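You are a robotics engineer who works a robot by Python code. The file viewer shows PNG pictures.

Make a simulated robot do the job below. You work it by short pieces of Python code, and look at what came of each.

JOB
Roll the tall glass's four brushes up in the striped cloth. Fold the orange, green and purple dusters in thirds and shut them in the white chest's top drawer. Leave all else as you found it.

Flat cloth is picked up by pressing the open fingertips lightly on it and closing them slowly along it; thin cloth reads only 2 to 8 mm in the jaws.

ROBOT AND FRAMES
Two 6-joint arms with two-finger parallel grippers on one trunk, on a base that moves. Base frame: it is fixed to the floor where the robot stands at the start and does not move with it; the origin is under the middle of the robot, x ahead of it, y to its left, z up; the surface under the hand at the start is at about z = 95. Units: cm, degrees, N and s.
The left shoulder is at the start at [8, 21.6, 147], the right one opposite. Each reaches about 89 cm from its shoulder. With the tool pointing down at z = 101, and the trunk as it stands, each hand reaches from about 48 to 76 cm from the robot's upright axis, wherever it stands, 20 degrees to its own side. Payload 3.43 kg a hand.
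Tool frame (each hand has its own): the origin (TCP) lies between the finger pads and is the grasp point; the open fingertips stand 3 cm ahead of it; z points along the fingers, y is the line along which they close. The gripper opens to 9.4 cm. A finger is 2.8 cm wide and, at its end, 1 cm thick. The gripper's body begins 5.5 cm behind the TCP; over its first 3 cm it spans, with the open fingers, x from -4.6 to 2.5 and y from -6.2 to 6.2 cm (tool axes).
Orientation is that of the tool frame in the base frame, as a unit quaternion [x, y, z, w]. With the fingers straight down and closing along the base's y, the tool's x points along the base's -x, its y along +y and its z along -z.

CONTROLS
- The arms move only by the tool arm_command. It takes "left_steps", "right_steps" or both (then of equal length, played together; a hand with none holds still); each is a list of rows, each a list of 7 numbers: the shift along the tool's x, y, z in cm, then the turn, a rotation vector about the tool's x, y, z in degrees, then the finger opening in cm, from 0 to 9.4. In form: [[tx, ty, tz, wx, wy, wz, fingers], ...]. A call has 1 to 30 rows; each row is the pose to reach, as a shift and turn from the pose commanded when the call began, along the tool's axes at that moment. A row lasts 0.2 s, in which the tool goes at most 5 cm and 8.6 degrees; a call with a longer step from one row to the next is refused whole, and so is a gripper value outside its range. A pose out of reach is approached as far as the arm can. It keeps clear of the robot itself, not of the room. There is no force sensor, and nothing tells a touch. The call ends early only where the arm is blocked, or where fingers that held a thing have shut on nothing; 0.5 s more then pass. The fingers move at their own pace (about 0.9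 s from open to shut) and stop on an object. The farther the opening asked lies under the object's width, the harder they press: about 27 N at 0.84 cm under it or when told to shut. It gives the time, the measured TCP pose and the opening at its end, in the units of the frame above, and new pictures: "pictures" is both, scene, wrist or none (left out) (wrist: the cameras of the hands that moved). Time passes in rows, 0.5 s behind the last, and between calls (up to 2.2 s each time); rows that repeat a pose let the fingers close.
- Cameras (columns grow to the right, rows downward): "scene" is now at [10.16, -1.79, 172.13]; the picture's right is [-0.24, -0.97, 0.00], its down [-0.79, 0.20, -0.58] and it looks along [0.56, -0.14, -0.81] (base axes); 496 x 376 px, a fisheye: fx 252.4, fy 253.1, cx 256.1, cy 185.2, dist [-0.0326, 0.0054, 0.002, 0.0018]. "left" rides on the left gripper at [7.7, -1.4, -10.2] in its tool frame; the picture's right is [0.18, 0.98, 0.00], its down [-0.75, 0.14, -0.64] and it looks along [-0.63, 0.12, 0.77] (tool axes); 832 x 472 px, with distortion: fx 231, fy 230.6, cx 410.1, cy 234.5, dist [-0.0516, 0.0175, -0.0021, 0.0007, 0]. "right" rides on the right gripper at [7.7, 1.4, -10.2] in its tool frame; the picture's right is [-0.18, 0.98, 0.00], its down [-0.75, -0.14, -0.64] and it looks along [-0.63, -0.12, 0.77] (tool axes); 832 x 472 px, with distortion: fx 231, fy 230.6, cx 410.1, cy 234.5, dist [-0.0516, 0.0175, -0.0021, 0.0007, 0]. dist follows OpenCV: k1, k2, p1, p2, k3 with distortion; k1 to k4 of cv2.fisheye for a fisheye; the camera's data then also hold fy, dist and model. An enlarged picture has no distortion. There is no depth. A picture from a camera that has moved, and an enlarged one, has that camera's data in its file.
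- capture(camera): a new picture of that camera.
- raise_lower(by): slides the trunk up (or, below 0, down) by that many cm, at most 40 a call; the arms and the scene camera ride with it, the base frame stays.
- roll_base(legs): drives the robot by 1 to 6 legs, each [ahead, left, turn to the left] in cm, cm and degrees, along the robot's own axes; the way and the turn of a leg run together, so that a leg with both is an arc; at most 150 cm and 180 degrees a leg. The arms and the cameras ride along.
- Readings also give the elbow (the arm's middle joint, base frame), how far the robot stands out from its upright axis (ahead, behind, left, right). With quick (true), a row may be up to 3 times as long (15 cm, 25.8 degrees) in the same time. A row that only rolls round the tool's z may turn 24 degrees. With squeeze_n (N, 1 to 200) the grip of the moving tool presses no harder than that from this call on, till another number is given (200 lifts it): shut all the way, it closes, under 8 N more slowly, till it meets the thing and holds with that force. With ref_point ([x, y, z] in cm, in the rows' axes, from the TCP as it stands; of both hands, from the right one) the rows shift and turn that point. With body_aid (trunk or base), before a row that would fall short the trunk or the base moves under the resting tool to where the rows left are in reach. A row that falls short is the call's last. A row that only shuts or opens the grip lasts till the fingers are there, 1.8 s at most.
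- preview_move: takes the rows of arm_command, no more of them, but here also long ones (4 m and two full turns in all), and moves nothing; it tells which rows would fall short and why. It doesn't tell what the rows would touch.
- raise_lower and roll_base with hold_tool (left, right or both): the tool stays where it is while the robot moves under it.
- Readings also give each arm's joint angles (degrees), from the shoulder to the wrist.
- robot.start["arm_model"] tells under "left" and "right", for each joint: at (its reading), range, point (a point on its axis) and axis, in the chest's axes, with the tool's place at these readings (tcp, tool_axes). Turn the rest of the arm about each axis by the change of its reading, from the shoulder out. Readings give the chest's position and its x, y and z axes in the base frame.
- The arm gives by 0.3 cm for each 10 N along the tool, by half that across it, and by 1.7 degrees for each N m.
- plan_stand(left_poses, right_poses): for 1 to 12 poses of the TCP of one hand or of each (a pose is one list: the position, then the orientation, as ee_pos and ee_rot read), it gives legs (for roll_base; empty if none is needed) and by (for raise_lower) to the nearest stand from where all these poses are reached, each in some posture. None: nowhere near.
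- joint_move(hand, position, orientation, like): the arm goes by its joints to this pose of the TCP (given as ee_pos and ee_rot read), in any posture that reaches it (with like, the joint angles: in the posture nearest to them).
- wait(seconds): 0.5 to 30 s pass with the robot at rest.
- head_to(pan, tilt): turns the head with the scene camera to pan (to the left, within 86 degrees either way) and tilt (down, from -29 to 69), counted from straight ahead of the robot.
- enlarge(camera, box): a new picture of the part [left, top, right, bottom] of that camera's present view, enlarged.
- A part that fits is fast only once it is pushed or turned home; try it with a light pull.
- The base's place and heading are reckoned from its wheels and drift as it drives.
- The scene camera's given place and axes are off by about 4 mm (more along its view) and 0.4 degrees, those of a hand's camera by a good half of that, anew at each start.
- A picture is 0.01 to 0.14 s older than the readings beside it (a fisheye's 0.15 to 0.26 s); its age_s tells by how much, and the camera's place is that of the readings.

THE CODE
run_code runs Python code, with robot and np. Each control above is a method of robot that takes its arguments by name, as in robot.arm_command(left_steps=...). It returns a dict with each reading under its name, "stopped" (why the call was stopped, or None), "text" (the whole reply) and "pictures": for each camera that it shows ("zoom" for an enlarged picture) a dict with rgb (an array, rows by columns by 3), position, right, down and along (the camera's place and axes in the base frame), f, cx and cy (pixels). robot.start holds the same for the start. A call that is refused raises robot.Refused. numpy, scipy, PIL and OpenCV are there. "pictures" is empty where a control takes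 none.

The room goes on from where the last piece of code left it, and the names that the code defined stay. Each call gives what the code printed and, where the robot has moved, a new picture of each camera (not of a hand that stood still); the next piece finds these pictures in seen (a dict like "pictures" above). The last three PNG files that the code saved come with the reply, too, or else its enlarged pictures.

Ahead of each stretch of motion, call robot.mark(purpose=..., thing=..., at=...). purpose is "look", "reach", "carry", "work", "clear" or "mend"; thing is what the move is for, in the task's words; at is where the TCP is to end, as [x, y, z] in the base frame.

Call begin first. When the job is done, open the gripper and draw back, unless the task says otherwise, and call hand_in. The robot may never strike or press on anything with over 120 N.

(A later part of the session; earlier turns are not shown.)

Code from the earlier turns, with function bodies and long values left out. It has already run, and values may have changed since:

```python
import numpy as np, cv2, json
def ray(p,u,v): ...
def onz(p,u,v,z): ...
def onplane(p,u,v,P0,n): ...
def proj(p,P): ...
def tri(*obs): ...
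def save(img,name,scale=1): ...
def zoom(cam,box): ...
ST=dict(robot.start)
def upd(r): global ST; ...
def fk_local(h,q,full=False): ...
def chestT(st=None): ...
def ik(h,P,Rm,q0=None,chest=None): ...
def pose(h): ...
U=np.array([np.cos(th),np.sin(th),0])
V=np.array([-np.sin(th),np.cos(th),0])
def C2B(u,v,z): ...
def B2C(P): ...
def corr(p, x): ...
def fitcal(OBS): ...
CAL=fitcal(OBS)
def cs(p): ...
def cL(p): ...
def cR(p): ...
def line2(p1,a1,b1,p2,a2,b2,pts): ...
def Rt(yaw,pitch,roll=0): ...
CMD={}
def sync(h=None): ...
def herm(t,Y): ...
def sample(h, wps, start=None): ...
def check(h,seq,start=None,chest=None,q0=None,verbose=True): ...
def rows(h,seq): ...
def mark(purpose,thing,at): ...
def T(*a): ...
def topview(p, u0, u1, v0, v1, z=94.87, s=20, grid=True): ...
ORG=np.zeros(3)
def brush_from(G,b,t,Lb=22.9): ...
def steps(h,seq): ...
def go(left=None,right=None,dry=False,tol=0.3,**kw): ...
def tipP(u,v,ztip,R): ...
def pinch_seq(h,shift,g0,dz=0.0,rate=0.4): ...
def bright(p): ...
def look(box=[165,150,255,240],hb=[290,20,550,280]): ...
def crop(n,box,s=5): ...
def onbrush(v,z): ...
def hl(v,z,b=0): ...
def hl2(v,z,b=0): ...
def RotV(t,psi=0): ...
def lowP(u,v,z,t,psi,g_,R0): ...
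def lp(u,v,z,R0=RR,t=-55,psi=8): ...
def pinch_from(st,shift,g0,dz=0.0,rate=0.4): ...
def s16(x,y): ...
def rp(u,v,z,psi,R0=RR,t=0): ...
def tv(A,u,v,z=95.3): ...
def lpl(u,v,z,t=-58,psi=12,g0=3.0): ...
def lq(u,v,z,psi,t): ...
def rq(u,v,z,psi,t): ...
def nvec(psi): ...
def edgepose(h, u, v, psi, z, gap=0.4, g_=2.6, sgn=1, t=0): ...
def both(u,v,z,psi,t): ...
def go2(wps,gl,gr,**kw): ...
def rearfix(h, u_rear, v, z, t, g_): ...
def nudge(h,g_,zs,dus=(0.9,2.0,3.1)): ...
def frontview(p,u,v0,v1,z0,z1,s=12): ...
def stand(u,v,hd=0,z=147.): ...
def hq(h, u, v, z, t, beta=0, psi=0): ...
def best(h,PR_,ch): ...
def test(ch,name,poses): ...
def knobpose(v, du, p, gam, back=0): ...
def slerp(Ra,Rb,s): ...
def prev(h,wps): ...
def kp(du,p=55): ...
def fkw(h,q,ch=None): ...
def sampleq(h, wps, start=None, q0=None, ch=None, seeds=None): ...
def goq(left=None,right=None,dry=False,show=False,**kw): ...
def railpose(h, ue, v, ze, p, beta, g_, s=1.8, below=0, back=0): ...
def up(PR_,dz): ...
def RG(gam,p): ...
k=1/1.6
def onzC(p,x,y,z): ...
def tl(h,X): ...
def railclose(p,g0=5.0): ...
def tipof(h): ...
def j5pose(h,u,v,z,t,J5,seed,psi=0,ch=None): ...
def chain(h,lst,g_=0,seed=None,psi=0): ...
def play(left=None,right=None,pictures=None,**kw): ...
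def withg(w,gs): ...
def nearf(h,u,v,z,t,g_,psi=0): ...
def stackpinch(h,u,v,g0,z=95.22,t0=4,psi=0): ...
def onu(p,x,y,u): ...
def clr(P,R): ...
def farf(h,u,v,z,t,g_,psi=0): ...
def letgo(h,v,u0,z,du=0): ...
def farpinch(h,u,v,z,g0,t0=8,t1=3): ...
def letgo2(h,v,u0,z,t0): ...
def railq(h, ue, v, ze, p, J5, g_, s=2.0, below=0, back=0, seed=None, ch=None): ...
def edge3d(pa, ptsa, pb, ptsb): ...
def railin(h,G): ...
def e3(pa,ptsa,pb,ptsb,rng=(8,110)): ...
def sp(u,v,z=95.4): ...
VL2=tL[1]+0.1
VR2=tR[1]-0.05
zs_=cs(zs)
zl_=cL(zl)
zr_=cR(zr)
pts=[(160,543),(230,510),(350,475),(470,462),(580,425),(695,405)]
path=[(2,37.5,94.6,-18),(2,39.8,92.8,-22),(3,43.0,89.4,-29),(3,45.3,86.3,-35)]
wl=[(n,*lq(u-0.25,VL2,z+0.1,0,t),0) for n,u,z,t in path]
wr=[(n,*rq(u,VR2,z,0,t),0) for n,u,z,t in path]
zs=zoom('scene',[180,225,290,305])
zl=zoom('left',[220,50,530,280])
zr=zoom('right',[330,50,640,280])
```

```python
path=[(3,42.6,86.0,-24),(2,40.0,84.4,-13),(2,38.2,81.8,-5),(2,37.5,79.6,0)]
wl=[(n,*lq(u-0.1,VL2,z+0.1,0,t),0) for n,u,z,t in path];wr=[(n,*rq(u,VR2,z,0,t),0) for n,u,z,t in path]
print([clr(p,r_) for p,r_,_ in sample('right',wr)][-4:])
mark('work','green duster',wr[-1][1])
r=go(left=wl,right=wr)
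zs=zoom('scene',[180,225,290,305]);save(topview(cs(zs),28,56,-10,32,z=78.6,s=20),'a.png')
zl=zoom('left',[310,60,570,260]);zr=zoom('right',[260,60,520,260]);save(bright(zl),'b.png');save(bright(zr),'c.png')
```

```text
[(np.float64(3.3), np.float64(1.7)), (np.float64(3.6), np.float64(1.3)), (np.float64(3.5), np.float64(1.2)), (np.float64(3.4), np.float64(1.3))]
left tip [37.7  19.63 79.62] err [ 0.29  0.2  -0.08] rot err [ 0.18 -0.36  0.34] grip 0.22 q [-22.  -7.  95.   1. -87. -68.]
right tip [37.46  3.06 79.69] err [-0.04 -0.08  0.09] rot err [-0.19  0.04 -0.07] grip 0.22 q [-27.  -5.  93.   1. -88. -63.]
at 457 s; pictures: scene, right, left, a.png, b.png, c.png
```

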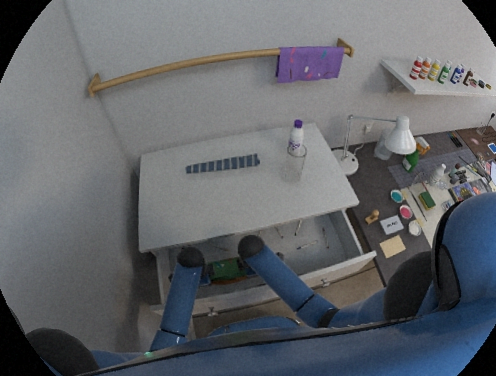

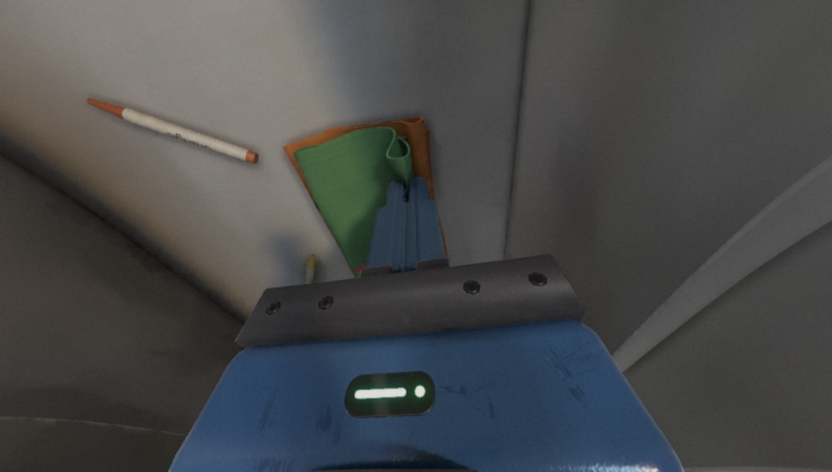

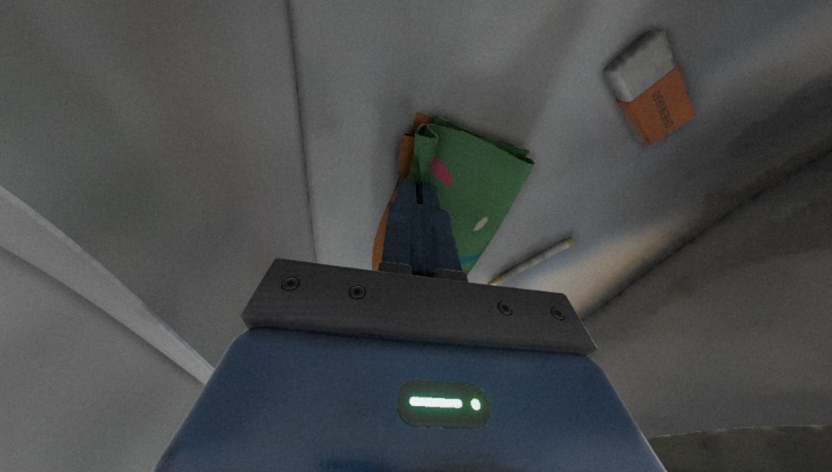

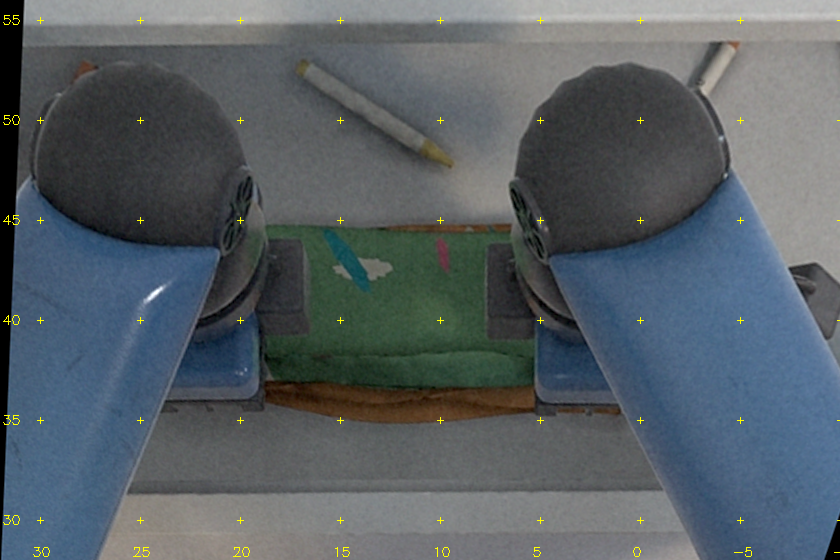

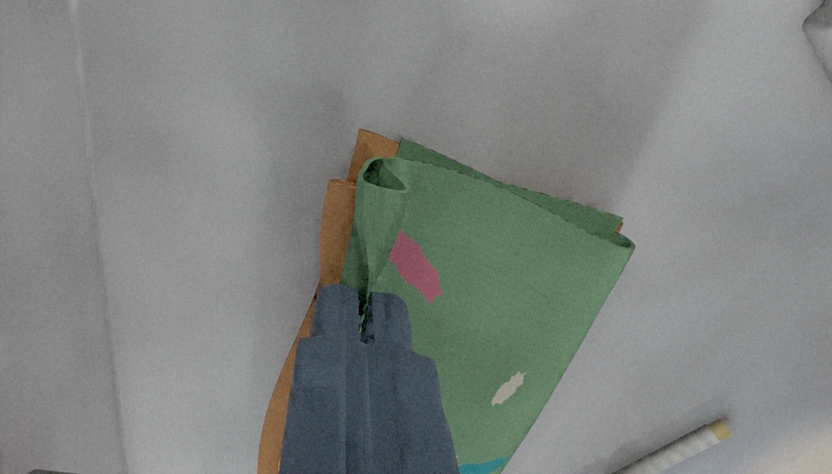

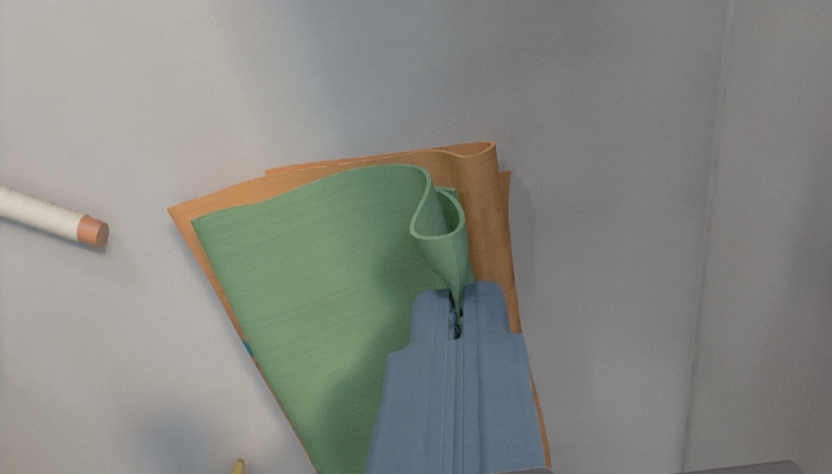

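```python
def letgo3(h,v,u0,z,t0):
    return [(1,*farf(h,u0+0.3,v,z,t0+2,0.9),1.9),(2,*farf(h,u0+0.1,v,z,t0+5,1.9),1.9),(4,*farf(h,u0-1.7,v,z-0.1,t0+12,1.9),1.9),(3,*farf(h,u0-1.0,v,z+3.5,8,1.9),1.9),(3,*farf(h,u0+1.8,v,z+9,-6,1.9),1.9)]
wl=letgo3('left',VL2,37.4,79.6,0);wr=letgo3('right',VR2,37.5,79.5,0)
cl=[clr(p,r_) for p,r_,_ in sample('right',wr)+sample('left',wl)];print(np.array(cl).T)
if np.min(cl)>=0.9:
    mark('clear','green duster',wr[-1][1])
    r=go(left=wl,right=wr)
    zs=zoom('scene',[180,225,290,305]);save(topview(cs(zs),28,56,-10,32,z=78.6,s=20),'a.png')
    zl=zoom('left',[310,60,570,260]);zr=zoom('right',[260,60,520,260]);save(bright(zl),'b.png');save(bright(zr),'c.png')
```

```text
[[3.  2.9 3.  3.  3.  3.  3.  3.1 3.2 3.6 3.8 3.8 4.2 3.1 3.  3.1 3.1 3.1 3.1 3.1 3.2 3.3 3.7 3.9 3.9 4.4]
 [1.4 1.4 1.2 1.  0.8 0.6 0.6 0.6 1.1 2.  2.6 4.  4.6 1.3 1.3 1.1 0.9 0.7 0.5 0.5 0.5 1.2 1.9 2.6 4.  4.7]]
at 457 s; pictures: none, as the robot has not moved
```

```python
def letgo3(h,v,u0,z,t0):
    return [(1,*farf(h,u0+0.3,v,z,t0+3,0.9),1.9),(2,*farf(h,u0+0.1,v,z,t0+7,1.9),1.9),(4,*farf(h,u0-1.6,v,z-0.15,t0+16,1.9),1.9),(3,*farf(h,u0-1.0,v,z+3.5,9,1.9),1.9),(3,*farf(h,u0+1.8,v,z+9,-6,1.9),1.9)]
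wl=letgo3('left',VL2,37.4,79.6,0);wr=letgo3('right',VR2,37.5,79.5,0)
cl=[clr(p,r_) for p,r_,_ in sample('right',wr)+sample('left',wl)];print(np.array(cl).T)
if np.min(cl)>=0.9:
    mark('clear','green duster',wr[-1][1])
    r=go(left=wl,right=wr)
    zs=zoom('scene',[180,225,290,305]);save(topview(cs(zs),28,56,-10,32,z=78.6,s=20),'a.png')
    zl=zoom('left',[310,60,570,260]);zr=zoom('right',[260,60,520,260]);save(bright(zl),'b.png');save(bright(zr),'c.png')
```

```text
[[2.8 2.5 2.5 2.3 2.1 2.  2.  2.2 2.6 3.3 3.8 3.8 4.2 2.9 2.6 2.6 2.4 2.2 2.1 2.1 2.3 2.7 3.5 3.9 3.9 4.4]
 [1.6 1.6 1.5 1.5 1.4 1.4 1.4 1.3 1.6 2.2 2.7 4.  4.6 1.5 1.5 1.4 1.4 1.3 1.3 1.3 1.2 1.6 2.1 2.7 4.  4.7]]
left tip [38.49 19.61 88.45] err [ 0.23  0.19 -0.05] rot err [ 0.04 -0.2   0.3 ] grip 1.92 q [-23. -10. 113.  -2. -97. -67.]
right tip [38.3   3.05 88.48] err [-0.05 -0.09  0.08] rot err [-0.05  0.11 -0.13] grip 1.92 q [-28.  -8. 111.  -2. -98. -62.]
at 460 s; pictures: scene, right, left, a.png, b.png, c.png
```

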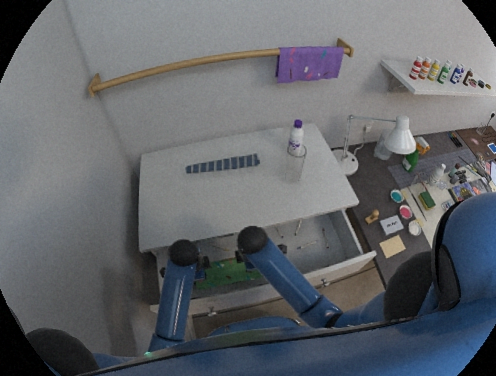

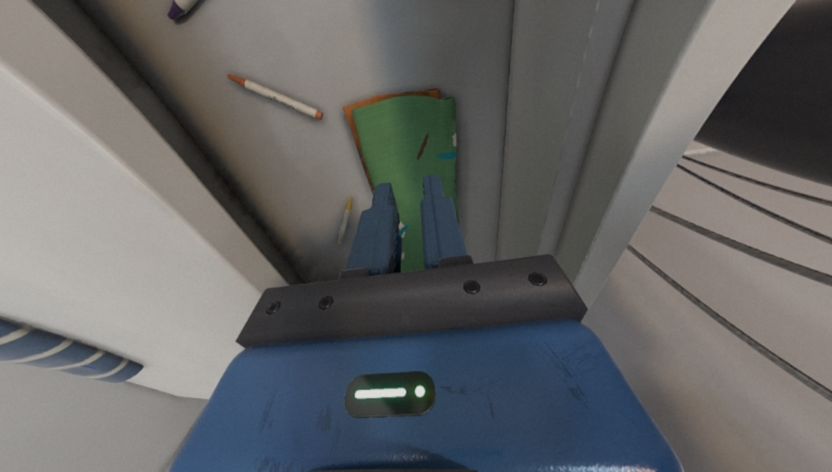

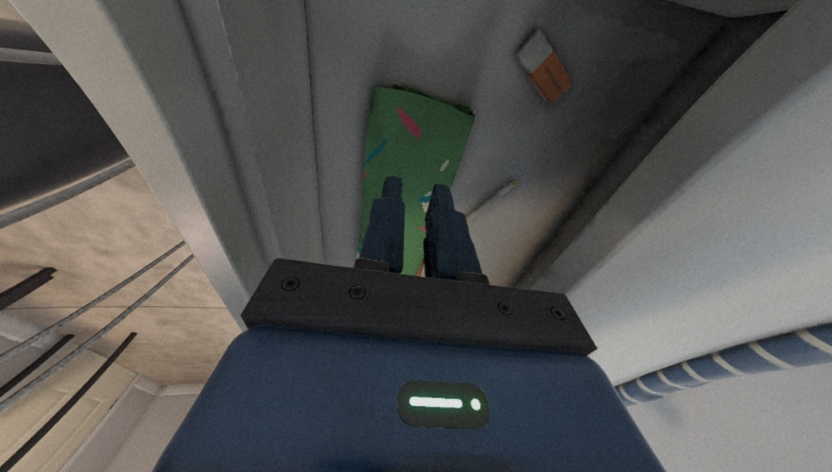

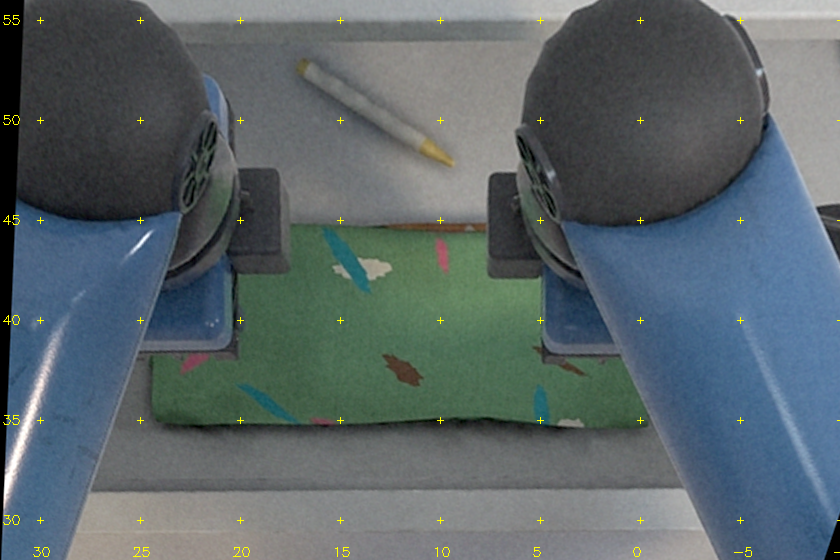

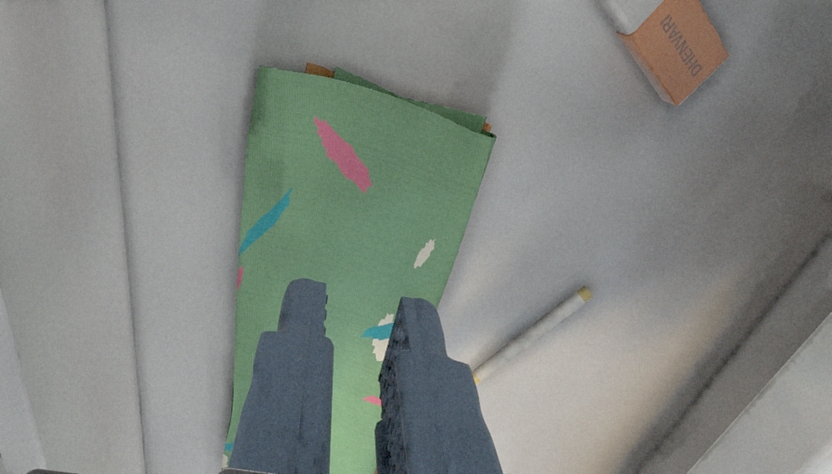

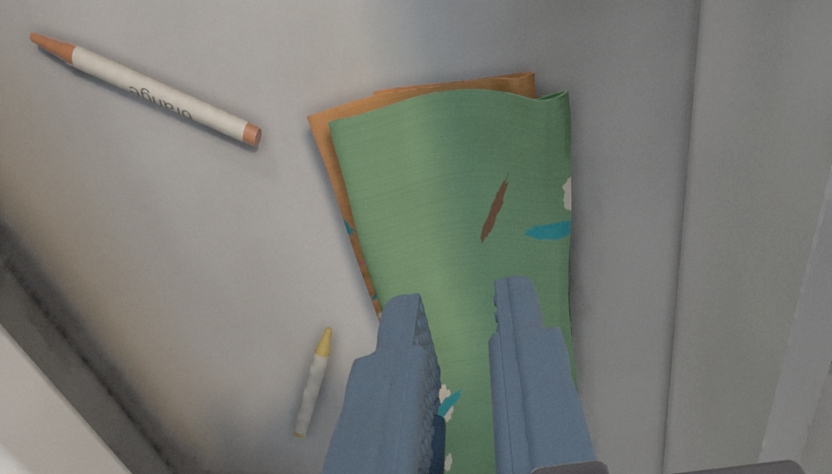

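```python
print(U,V,ORG,CAL)
print(ST['text'][:1800])
zs=zoom('scene',[265,30,365,100]);save(bright(zs),'a.png',1.6)
save(frontview(cs(zs),83.0,-46,-12,118,142,s=24),'b.png')
```

```text
[ 1.   -0.07  0.  ] [0.07 1.   0.  ] [0. 0. 0.] {'s': array([ 0.05, -0.16,  0.04,  0.48, -0.16, -0.36]), 'l': array([-0.03,  0.  ,  0.11,  0.01, -0.03,  0.07]), 'r': array([ 0.02, -0.06, -0.13,  0.06,  0.04,  0.02])}
t: 459.7
left_ee_pos: [39.41, 17.02, 91.43]
left_ee_rot: [0.728, 0.683, 0.031, 0.045]
left_grip_width: 1.92
left_joint angles: [-23.0, -9.8, 0.0, 113.0, -1.6, -97.1, -67.0]
left_elbow: [8.9, 31.9, 108.2]
right_ee_pos: [38.11, 0.41, 91.46]
right_ee_rot: [-0.681, 0.73, -0.032, 0.041]
right_grip_width: 1.92
right_joint angles: [-28.1, -7.9, 0.0, 111.3, -1.9, -97.7, -62.2]
right_elbow: [7.0, -12.8, 108.1]
left joints allow a turn about the tool's z of: [100.0, -240.0]
right joints allow a turn about the tool's z of: [230.0, -110.0]
trunk travel left (down, up): [-77.7, 6.3]
robot x, y, heading: [1.92, 9.74, -3.9]
stands out: [41.0, 38.0, 38.0, 37.0]
chest position: [1.72, 9.8, 144.52]
chest axes: [[0.9976, -0.0691, -0.0002], [0.0691, 0.9976, 0.0], [0.0002, 0.0, 1.0]]
head pan, tilt: [-14.1, 54.4]
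at 460 s; pictures: a.png, b.png
```

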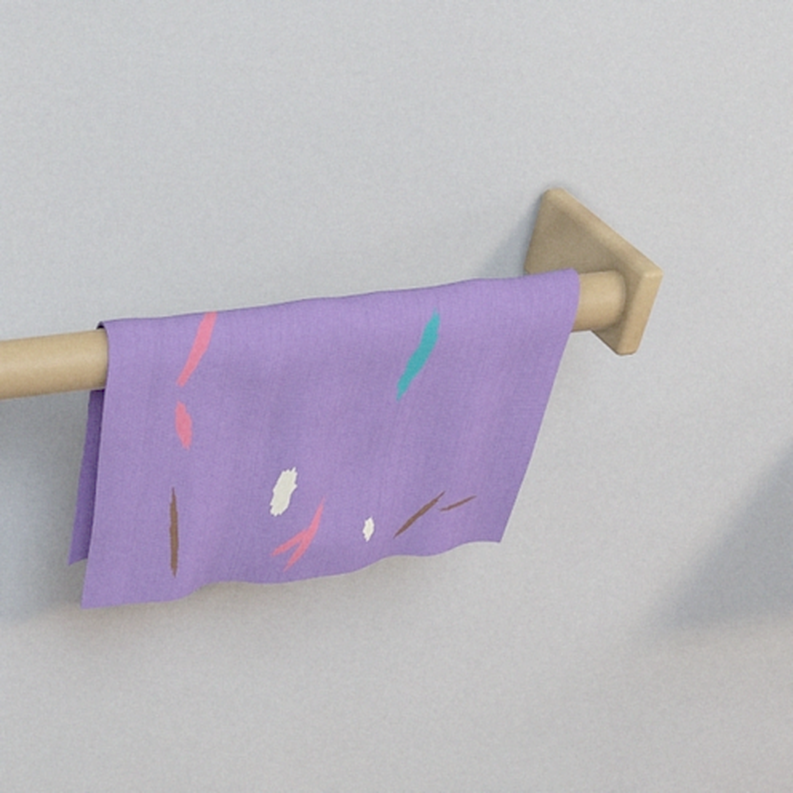

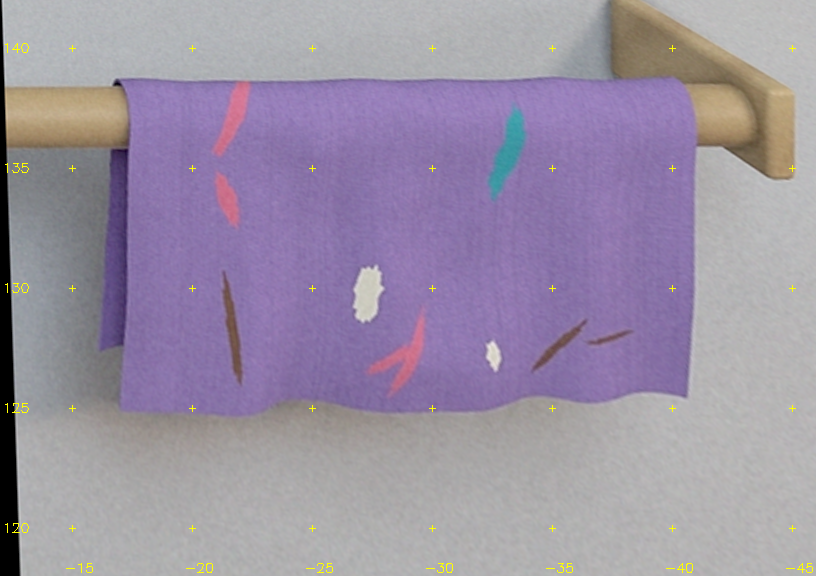

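```python
s=cs(robot.capture(camera='scene')['pictures']['scene'])
save(topview(s,-10,70,-90,50,z=0,s=6),'a.png')
zs2=zoom('scene',[300,220,440,340]);save(bright(zs2),'b.png',1.6)
print(onzC(s,355,313,0),onzC(s,383,287,75),onzC(s,345,210,75))
def evalstand(u0,v0,hd,z,VL=19.5,VR=2.8,du=0):
    ch=stand(u0,v0,hd,z);print('stand',u0,v0,hd,z)
    for h,v in (('left',-20.6),('right',-37.2)):
        P,R,q,be=railq(h,83,v,125,24,0,6.0,ch=ch);print('   rail',h,round(be),q[[0,1,3,4,5,6]].round(),'wr',B2C(P-20.5*R[:,2]).round(1))
    for name,u,z_,t in (('laystart',50+du,122,-84),('layend',71.6+du,100.5,-46),('hover',68+du,98,2),('pinch',67+du,95.2,2),('carry',43.5,109.3,-38),('dr1',45.3,87.5,-35),('dr2',37.5,80.5,0)):
        test(ch,name,[('left',lq(u,VL,z_,0,t)),('right',rq(u,VR,z_,0,t))])
evalstand(3,-5,0,144.5);evalstand(2,-3,-6,144.5)
```

```text
[ 10.2  -61.83   0.  ] [ 16.11 -46.74  75.  ] [ 55.22 -44.5   75.  ]
stand 3 -5 0 144.5
   rail left -26 [ -28.   44.   50.    0.   17. -101.] wr [ 64.3 -11.4 119.9]
   rail right -8 [  9.  28.  78.   0.   8. -87.] wr [ 62.3 -34.3 119.1]
   laystart l e1.0 [13, -27, 147, 24, -37, -111] | r e0.0 [-62, 2, 124, -67, -71, -42]
   layend l e0.0 [4, 14, 95, 5, -63, -95] | r e0.0 [-34, 28, 73, -26, -62, -53]
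   hover l e0.0 [3, 39, 62, 1, -104, -93] | r e0.0 [-27, 64, 12, 2, -78, -64]
   pinch l e0.0 [3, 37, 62, 1, -100, -93] | r e0.1 [-27, 62, 12, 2, -76, -63]
   carry l e2.1 [12, -16, 147, 9, -95, -99] | r e0.0 [-58, 7, 126, -33, -107, -49]
   dr1 l e0.0 [9, -23, 115, 7, -57, -102] | r e0.0 [-55, 0, 94, -29, -73, -32]
   dr2 l e0.0 [7, -14, 103, 1, -89, -97] | r e0.0 [-48, 6, 82, 1, -87, -42]
stand 2 -3 -6 144.5
   rail left -27 [ -23.   43.   53.    0.   15. -101.] wr [ 64.4 -11.  120. ]
   rail right -8 [  3.  34.  68.   0.  12. -86.] wr [ 62.4 -34.1 119.1]
   laystart l e1.6 [16, -30, 147, 22, -32, -109] | r e0.0 [-62, 3, 123, -63, -67, -44]
   layend l e0.0 [9, 12, 97, 4, -63, -94] | r e0.0 [-37, 32, 67, -24, -59, -55]
   hover l e0.0 [8, 37, 67, 1, -105, -92] | r e1.7 [-30, 65, 12, 2, -75, -66]
   pinch l e0.0 [8, 34, 66, 1, -102, -92] | r e1.8 [-31, 62, 12, 2, -73, -66]
   carry l e3.1 [15, -18, 147, 8, -93, -97] | r e0.0 [-59, 8, 124, -30, -104, -52]
   dr1 l e0.0 [13, -26, 116, 6, -56, -99] | r e0.0 [-55, 1, 92, -27, -70, -37]
   dr2 l e0.0 [11, -16, 104, 1, -88, -95] | r e0.0 [-49, 8, 79, 1, -87, -47]
at 460 s; pictures: a.png, b.png
```

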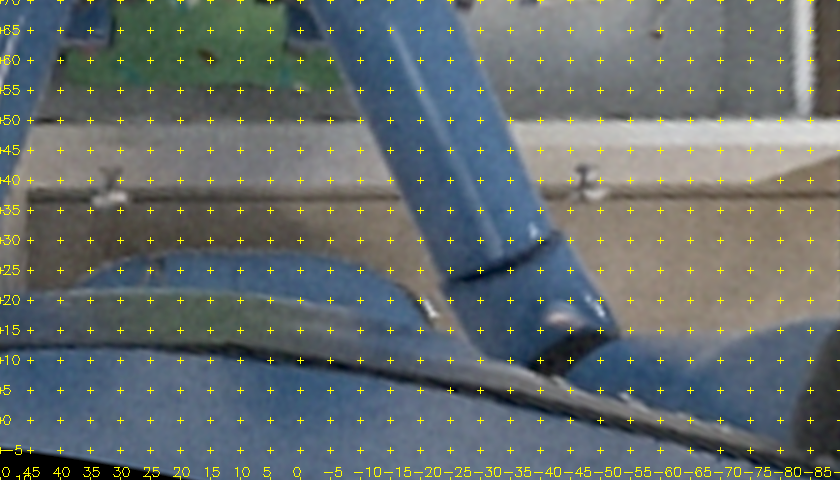

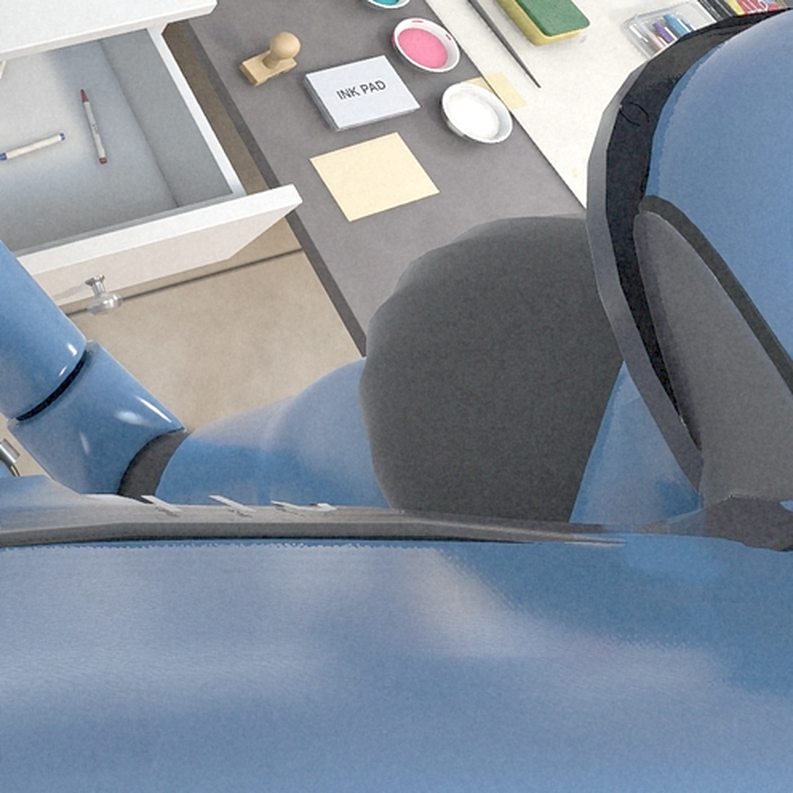

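```python
print('shelf',onu(s,382,63,93),'lamp joint',[onzC(s,350,117,z).round() for z in (105,115,125)],'lamp head',[onzC(s,400,135,z).round() for z in (100,110,120)])
DV=16.0;DU=2.3
pl_path=[(3,41,19.0,97.5,-22),(4,47,14.5,109,-52),(5,56,5,120.5,-84),(5,65.5,-20.6+DV+0.8,125.5,-107)]
wl=chain('left',[(n,u,v,z,t,-2) for n,u,v,z,t in pl_path])
wr=chain('right',[(n,u-0.3*i,v-16.6-(0.3 if i==3 else 0),z,t,-2) for i,(n,u,v,z,t) in enumerate(pl_path)])
gs=[2.2,3.5,5,5.6]
S=goq(left=withg(wl,gs),right=withg(wr,gs),dry=True,show=True)
print([clr(p,r_) for p,r_,_ in S['right'][:6]])
```

```text
shelf [ 93.  -69.7 127.6] lamp joint [array([ 83., -52., 105.]), array([ 72., -43., 115.]), array([ 61., -33., 125.])] lamp head [array([ 73., -78., 100.]), array([ 64., -66., 110.]), array([ 55., -53., 120.])]
left (41, 19.0, 97.5, -22) beta -7 [-23. -14. 130.  -2. -93. -69.]
left (47, 14.5, 109, -52) beta -18 [-25. -16. 138.  -2. -69. -74.]
left (56, 5, 120.5, -84) beta -29 [-30.  -3. 126.  -2. -39. -85.]
left (65.5, -3.8, 125.5, -107) beta -31 [-32.  15.  98.  -2.  -8. -97.]
right (41.0, 2.4, 97.5, -22) beta 8 [-25. -13. 129.  -2. -93. -67.]
right (46.7, -2.1, 109, -52) beta 10 [-15. -19. 142.  -2. -70. -80.]
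right (55.4, -11.6, 120.5, -84) beta -1 [ -1. -14. 138.  -2. -39. -88.]
right (64.6, -20.7, 125.5, -107) beta -9 [  9.  -0. 116.  -2.  -9. -85.]
left rows 18 qmin [-32. -16.   0.  98.  -2. -97. -97.] qmax [-23.  15.   0. 138.  -2.  -8. -67.]
   tip [39. 19. 90.] cam [ 36.  31. 105.] wr [ 35.  20. 113.] el [  6.  33. 108.] [-23. -11. 116.  -2. -97. -67.]
   tip [40. 19. 93.] cam [ 36.  32. 108.] wr [ 34.  21. 116.] el [  5.  33. 108.] [-23. -12. 123.  -2. -95. -68.]
   tip [41. 19. 97.] cam [ 36.  32. 111.] wr [ 32.  22. 119.] el [  5.  33. 108.] [-23. -14. 129.  -2. -94. -69.]
   tip [ 42.  19. 100.] cam [ 36.  32. 112.] wr [ 31.  22. 121.] el [  4.  34. 109.] [-23. -14. 133.  -2. -91. -70.]
   tip [ 43.  18. 103.] cam [ 36.  32. 114.] wr [ 30.  22. 122.] el [  4.  34. 109.] [-23. -15. 136.  -2. -85. -71.]
   tip [ 45.  16. 105.] cam [ 36.  32. 115.] wr [ 30.  22. 122.] el [  3.  34. 109.] [-24. -16. 138.  -2. -78. -72.]
   tip [ 46.  15. 108.] cam [ 37.  31. 116.] wr [ 29.  22. 123.] el [  3.  34. 109.] [-25. -16. 138.  -2. -71. -74.]
   tip [ 48.  14. 110.] cam [ 39.  30. 117.] wr [ 30.  22. 123.] el [  4.  34. 109.] [-26. -15. 138.  -2. -65. -75.]
   tip [ 50.  12. 113.] cam [ 40.  29. 118.] wr [ 30.  21. 123.] el [  5.  34. 108.] [-26. -13. 137.  -2. -60. -77.]
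   tip [ 51.  10. 115.] cam [ 42.  27. 119.] wr [ 31.  20. 123.] el [  6.  33. 108.] [-28. -11. 135.  -2. -54. -79.]
   tip [ 53.   8. 118.] cam [ 44.  26. 120.] wr [ 33.  19. 123.] el [  8.  32. 108.] [-29.  -8. 133.  -2. -48. -82.]
   tip [ 55.   6. 119.] cam [ 46.  24. 121.] wr [ 34.  17. 123.] el [ 10.  31. 108.] [-29.  -5. 129.  -2. -43. -84.]
   tip [ 57.   4. 121.] cam [ 48.  22. 122.] wr [ 36.  16. 122.] el [ 11.  30. 108.] [-30.  -2. 125.  -2. -37. -86.]
   tip [ 59.   2. 122.] cam [ 51.  20. 122.] wr [ 38.  14. 122.] el [ 13.  29. 108.] [-31.   2. 119.  -2. -30. -89.]
   tip [ 61.   0. 123.] cam [ 53.  18. 122.] wr [ 41.  12. 121.] el [ 16.  27. 109.] [-31.   6. 112.  -2. -23. -92.]
   tip [ 63.  -2. 125.] cam [ 56.  16. 123.] wr [ 44.  10. 120.] el [ 18.  26. 110.] [-32.  11. 105.  -2. -16. -94.]
   tip [ 65.  -3. 125.] cam [ 57.  15. 123.] wr [ 45.   9. 120.] el [ 20.  25. 110.] [-32.  14. 100.  -2. -10. -96.]
   tip [ 65.  -4. 125.] cam [ 58.  14. 123.] wr [ 46.   8. 120.] el [ 20.  24. 111.] [-32.  15.  98.  -2.  -8. -97.]
right rows 18 qmin [-28. -19.   0. 115.  -2. -97. -88.] qmax [  9.  -0.   0. 143.  -2.  -9. -63.]
   tip [39.  3. 90.] cam [ 36.  -9. 105.] wr [ 35.   2. 113.] el [  7. -13. 108.] [-28.  -9. 115.  -2. -97. -63.]
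   tip [40.  3. 93.] cam [ 36. -10. 108.] wr [ 34.   1. 116.] el [  6. -13. 108.] [-27. -11. 122.  -2. -95. -65.]
   tip [41.  2. 97.] cam [ 36. -11. 110.] wr [ 32.  -1. 119.] el [  5. -14. 108.] [-25. -13. 128.  -2. -93. -67.]
   tip [ 42.   2. 100.] cam [ 36. -12. 112.] wr [ 31.  -2. 120.] el [  4. -14. 108.] [-24. -14. 133.  -2. -90. -69.]
   tip [ 43.   1. 103.] cam [ 36. -13. 114.] wr [ 30.  -3. 122.] el [  3. -14. 109.] [-22. -16. 137.  -2. -85. -72.]
   tip [ 45.  -0. 105.] cam [ 36. -15. 115.] wr [ 29.  -5. 123.] el [  2. -14. 109.] [-19. -18. 140.  -2. -79. -76.]
   tip [ 46.  -2. 108.] cam [ 36. -16. 117.] wr [ 29.  -6. 123.] el [  1. -14. 109.] [-16. -19. 142.  -2. -73. -79.]
   tip [ 48.  -3. 110.] cam [ 36. -17. 118.] wr [ 28.  -7. 123.] el [  1. -14. 109.] [-14. -19. 143.  -2. -67. -81.]
   tip [ 49.  -5. 113.] cam [ 36. -18. 119.] wr [ 29.  -8. 124.] el [  1. -13. 109.] [-11. -19. 143.  -2. -61. -83.]
   tip [ 51.  -6. 115.] cam [ 37. -20. 121.] wr [ 29.  -9. 124.] el [  1. -13. 109.] [ -8. -19. 143.  -2. -55. -85.]
   tip [ 52.  -8. 118.] cam [ 38. -21. 122.] wr [ 30. -10. 124.] el [  2. -12. 109.] [ -5. -18. 142.  -2. -49. -87.]
   tip [ 54. -10. 119.] cam [ 39. -22. 122.] wr [ 31. -11. 123.] el [  3. -12. 109.] [ -2. -16. 140.  -2. -44. -88.]
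   tip [ 56. -12. 121.] cam [ 40. -23. 122.] wr [ 33. -12. 123.] el [  4. -12. 108.] [ -0. -14. 137.  -2. -38. -88.]
   tip [ 58. -14. 122.] cam [ 41. -25. 122.] wr [ 35. -13. 122.] el [  6. -12. 108.] [  2. -11. 133.  -2. -31. -88.]
   tip [ 60. -17. 123.] cam [ 43. -26. 121.] wr [ 37. -14. 121.] el [  8. -12. 108.] [  5.  -8. 127.  -2. -23. -87.]
   tip [ 62. -19. 125.] cam [ 45. -28. 121.] wr [ 40. -16. 120.] el [ 10. -12. 108.] [  7.  -4. 122.  -2. -16. -86.]
   tip [ 64. -20. 125.] cam [ 47. -29. 120.] wr [ 42. -17. 119.] el [ 12. -12. 108.] [  9.  -1. 118.  -2. -11. -86.]
   tip [ 65. -21. 126.] cam [ 48. -30. 120.] wr [ 42. -17. 119.] el [ 13. -12. 108.] [  9.  -0. 116.  -2.  -9. -85.]
[(np.float64(5.4), np.float64(5.6)), (np.float64(8.7), np.float64(8.0)), (np.float64(12.3), np.float64(10.5)), (np.float64(15.1), np.float64(12.4)), (np.float64(17.2), np.float64(14.2)), (np.float64(17.3), np.float64(15.9))]
at 460 s; pictures: none, as the robot has not moved
```

```python
s_before=cs(robot.capture(camera='scene')['pictures']['scene']);zp_before=cs(zs)
mark('reach','purple duster',S['right'][-1][0])
r=play(**S)
if not r['stopped']:
    mark('reach','purple duster',CMD['right'][0]+DU*U-DV*V)
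    r=upd(robot.roll_base(legs=[[DU,-DV,0]]));print(r['stopped'],r['robot x, y, heading'],r['chest position']);sync()
    print(tipof('left'),tipof('right'))
```

```text
left tip [ 65.77  -3.57 125.42] err [ 0.28  0.2  -0.08] rot err [ 0.14 -0.08  0.34] grip 5.7 q [-32.  16.  98.  -3.  -8. -96.]
right tip [ 64.52 -20.78 125.61] err [-0.09 -0.08  0.12] rot err [-0.27  0.22 -0.02] grip 5.62 q [  9.  -0. 116.   0.  -9. -88.]
None [2.8, -5.59, -3.5] [3.0, -5.34, 144.53]
[ 68.19 -18.17 125.46] [ 67.08 -35.39 125.67]
at 465 s; pictures: scene, right, left
```

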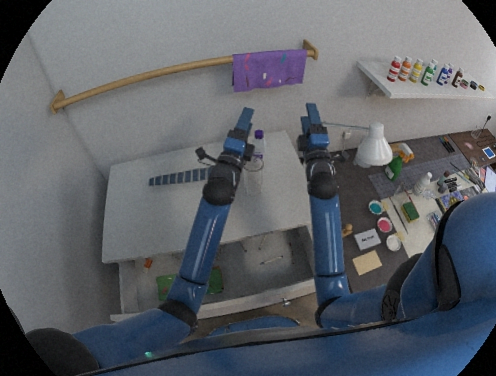

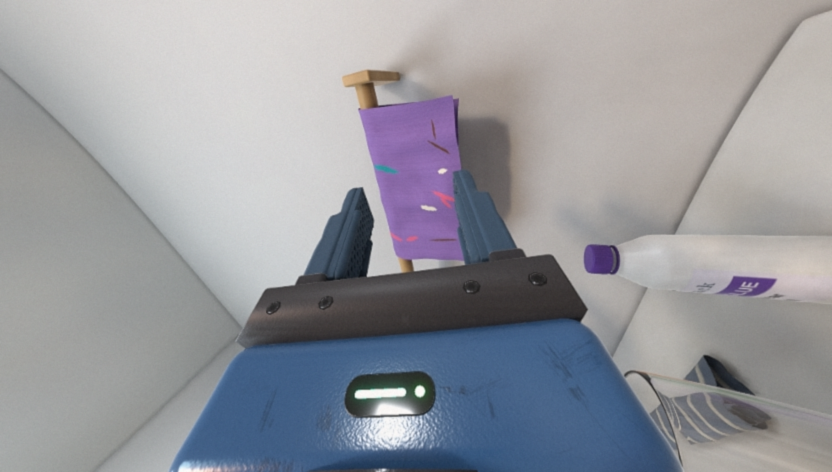

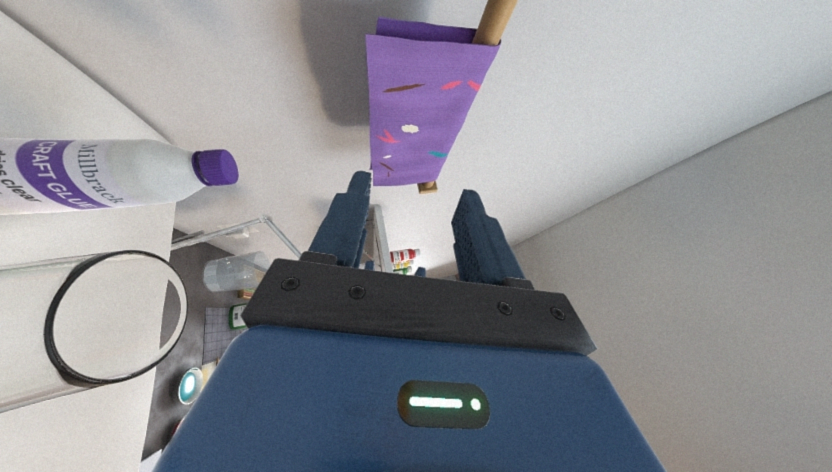

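```python
zs=zoom('scene',[220,35,325,105]);zl=zoom('left',[320,0,540,200]);zr=zoom('right',[330,80,500,275])
save(bright(zs),'a.png',1.6);save(bright(zl),'b.png',1.6);save(bright(zr),'c.png',1.6)
print(ST['left_joint angles'],ST['right_joint angles'])
```

```text
[-31.7, 15.4, 0.0, 97.5, -2.1, -8.3, -97.2] [9.2, -0.2, 0.0, 116.1, -0.6, -9.3, -86.8]
at 465 s; pictures: a.png, b.png, c.png
```

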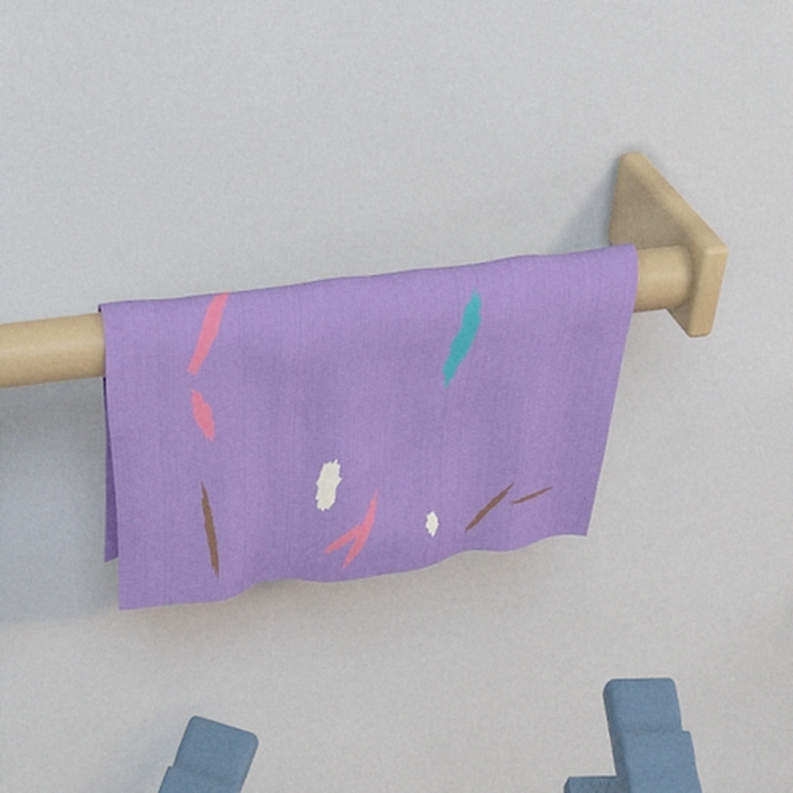

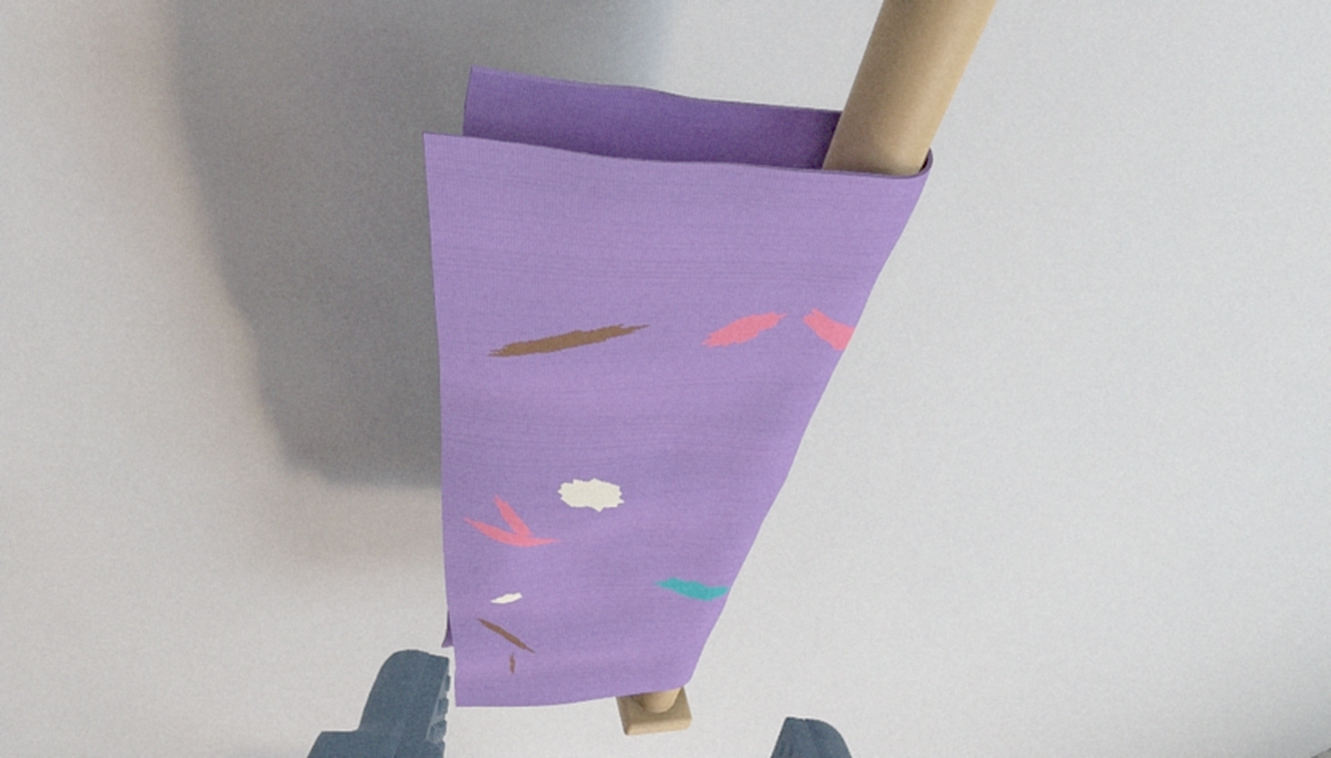

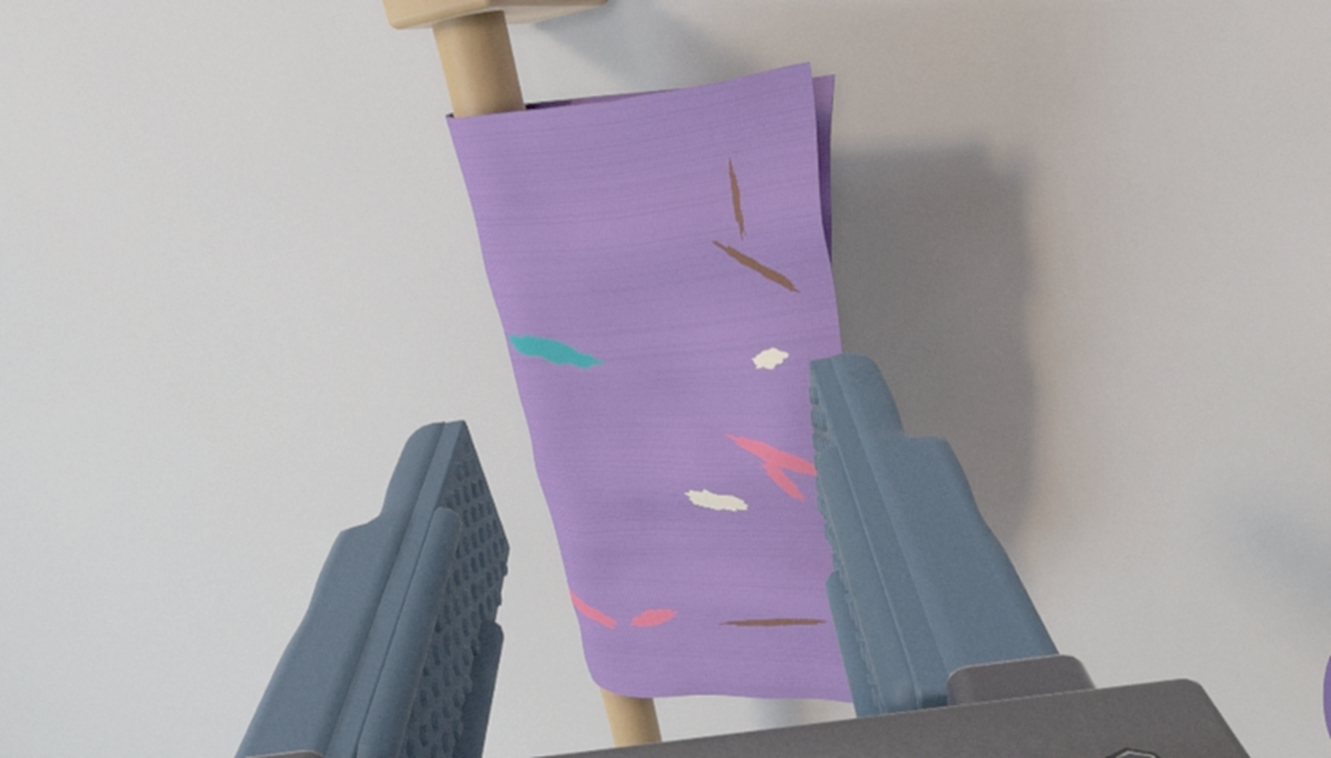

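```python
zs_=cs(zs);zl_=cL(zl);zr_=cR(zr)
def TT(s_=None,l_=None,r_=None):
    a=[(p,xy[0]*k,xy[1]*k) for p,xy in ((zs_,s_),(zl_,l_),(zr_,r_)) if xy is not None];return T(*a)
print('front left',TT((119,609),(424,133)))
print('rear left',TT((106,562),(471,67)))
print('front right',TT((587,535),(457,705),(809,64)),TT(None,(457,705),(809,64)))
print('rear right',TT(None,(443,647),(834,75)))
print('brown1 bottom',TT((217,576),(490,354),(825,621)),TT(None,(490,354),(825,621)))
print('brown2 bottom',TT((467,529),(479,619),(798,291)),TT(None,(479,619),(798,291)))
print('brown3 left',TT((513,503),(512,653),(742,237)))
print('white',TT((431,523),(507,598),(770,358)),TT(None,(507,598),(770,358)))
print('top left',TT((101,304),(932,155)))
for x,y in [(119,609),(160,604),(200,601),(235,597),(262,581),(400,573),(445,553),(470,549),(510,548),(545,536),(587,535)]:
    print(onzC(zs_,x*k,y*k,125.0).round(2),end=' ')
```

```text
front left (array([ 82.81, -16.59, 124.74]), [0.5, 0.5])
rear left (array([ 84.81, -16.41, 126.05]), [0.48, 0.48])
front right (array([ 82.96, -40.17, 125.33]), [0.42, 0.34, 0.26]) (array([ 82.66, -40.29, 125.21]), [0.16, 0.16])
rear right (array([ 85.58, -39.79, 124.98]), [0.18, 0.18])
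brown1 bottom (array([ 82.42, -21.41, 126.1 ]), [0.54, 0.48, 0.19]) (array([ 82.12, -21.77, 125.98]), [0.08, 0.08])
brown2 bottom (array([ 83.18, -33.93, 126.27]), [0.48, 0.42, 0.26]) (array([ 82.82, -34.1 , 126.1 ]), [0.16, 0.16])
brown3 left (array([ 82.67, -35.88, 127.7 ]), [0.41, 0.35, 0.2])
white (array([ 82.59, -31.92, 127.23]), [0.52, 0.44, 0.23]) (array([ 82.25, -32.17, 127.08]), [0.12, 0.12])
top left (array([ 84.07, -17.14, 138.04]), [0.61, 0.61])
[ 82.95 -16.18 125.  ] [ 82.91 -18.17 125.  ] [ 82.73 -20.09 125.  ] [ 82.68 -21.81 125.  ] [ 83.71 -23.39 125.  ] [ 82.86 -30.15 125.  ] [ 84.05 -32.82 125.  ] [ 84.12 -34.14 125.  ] [ 83.76 -36.11 125.  ] [ 84.39 -38.18 125.  ] [ 84.01 -40.27 125.  ]
at 465 s; pictures: none, as the robot has not moved
```

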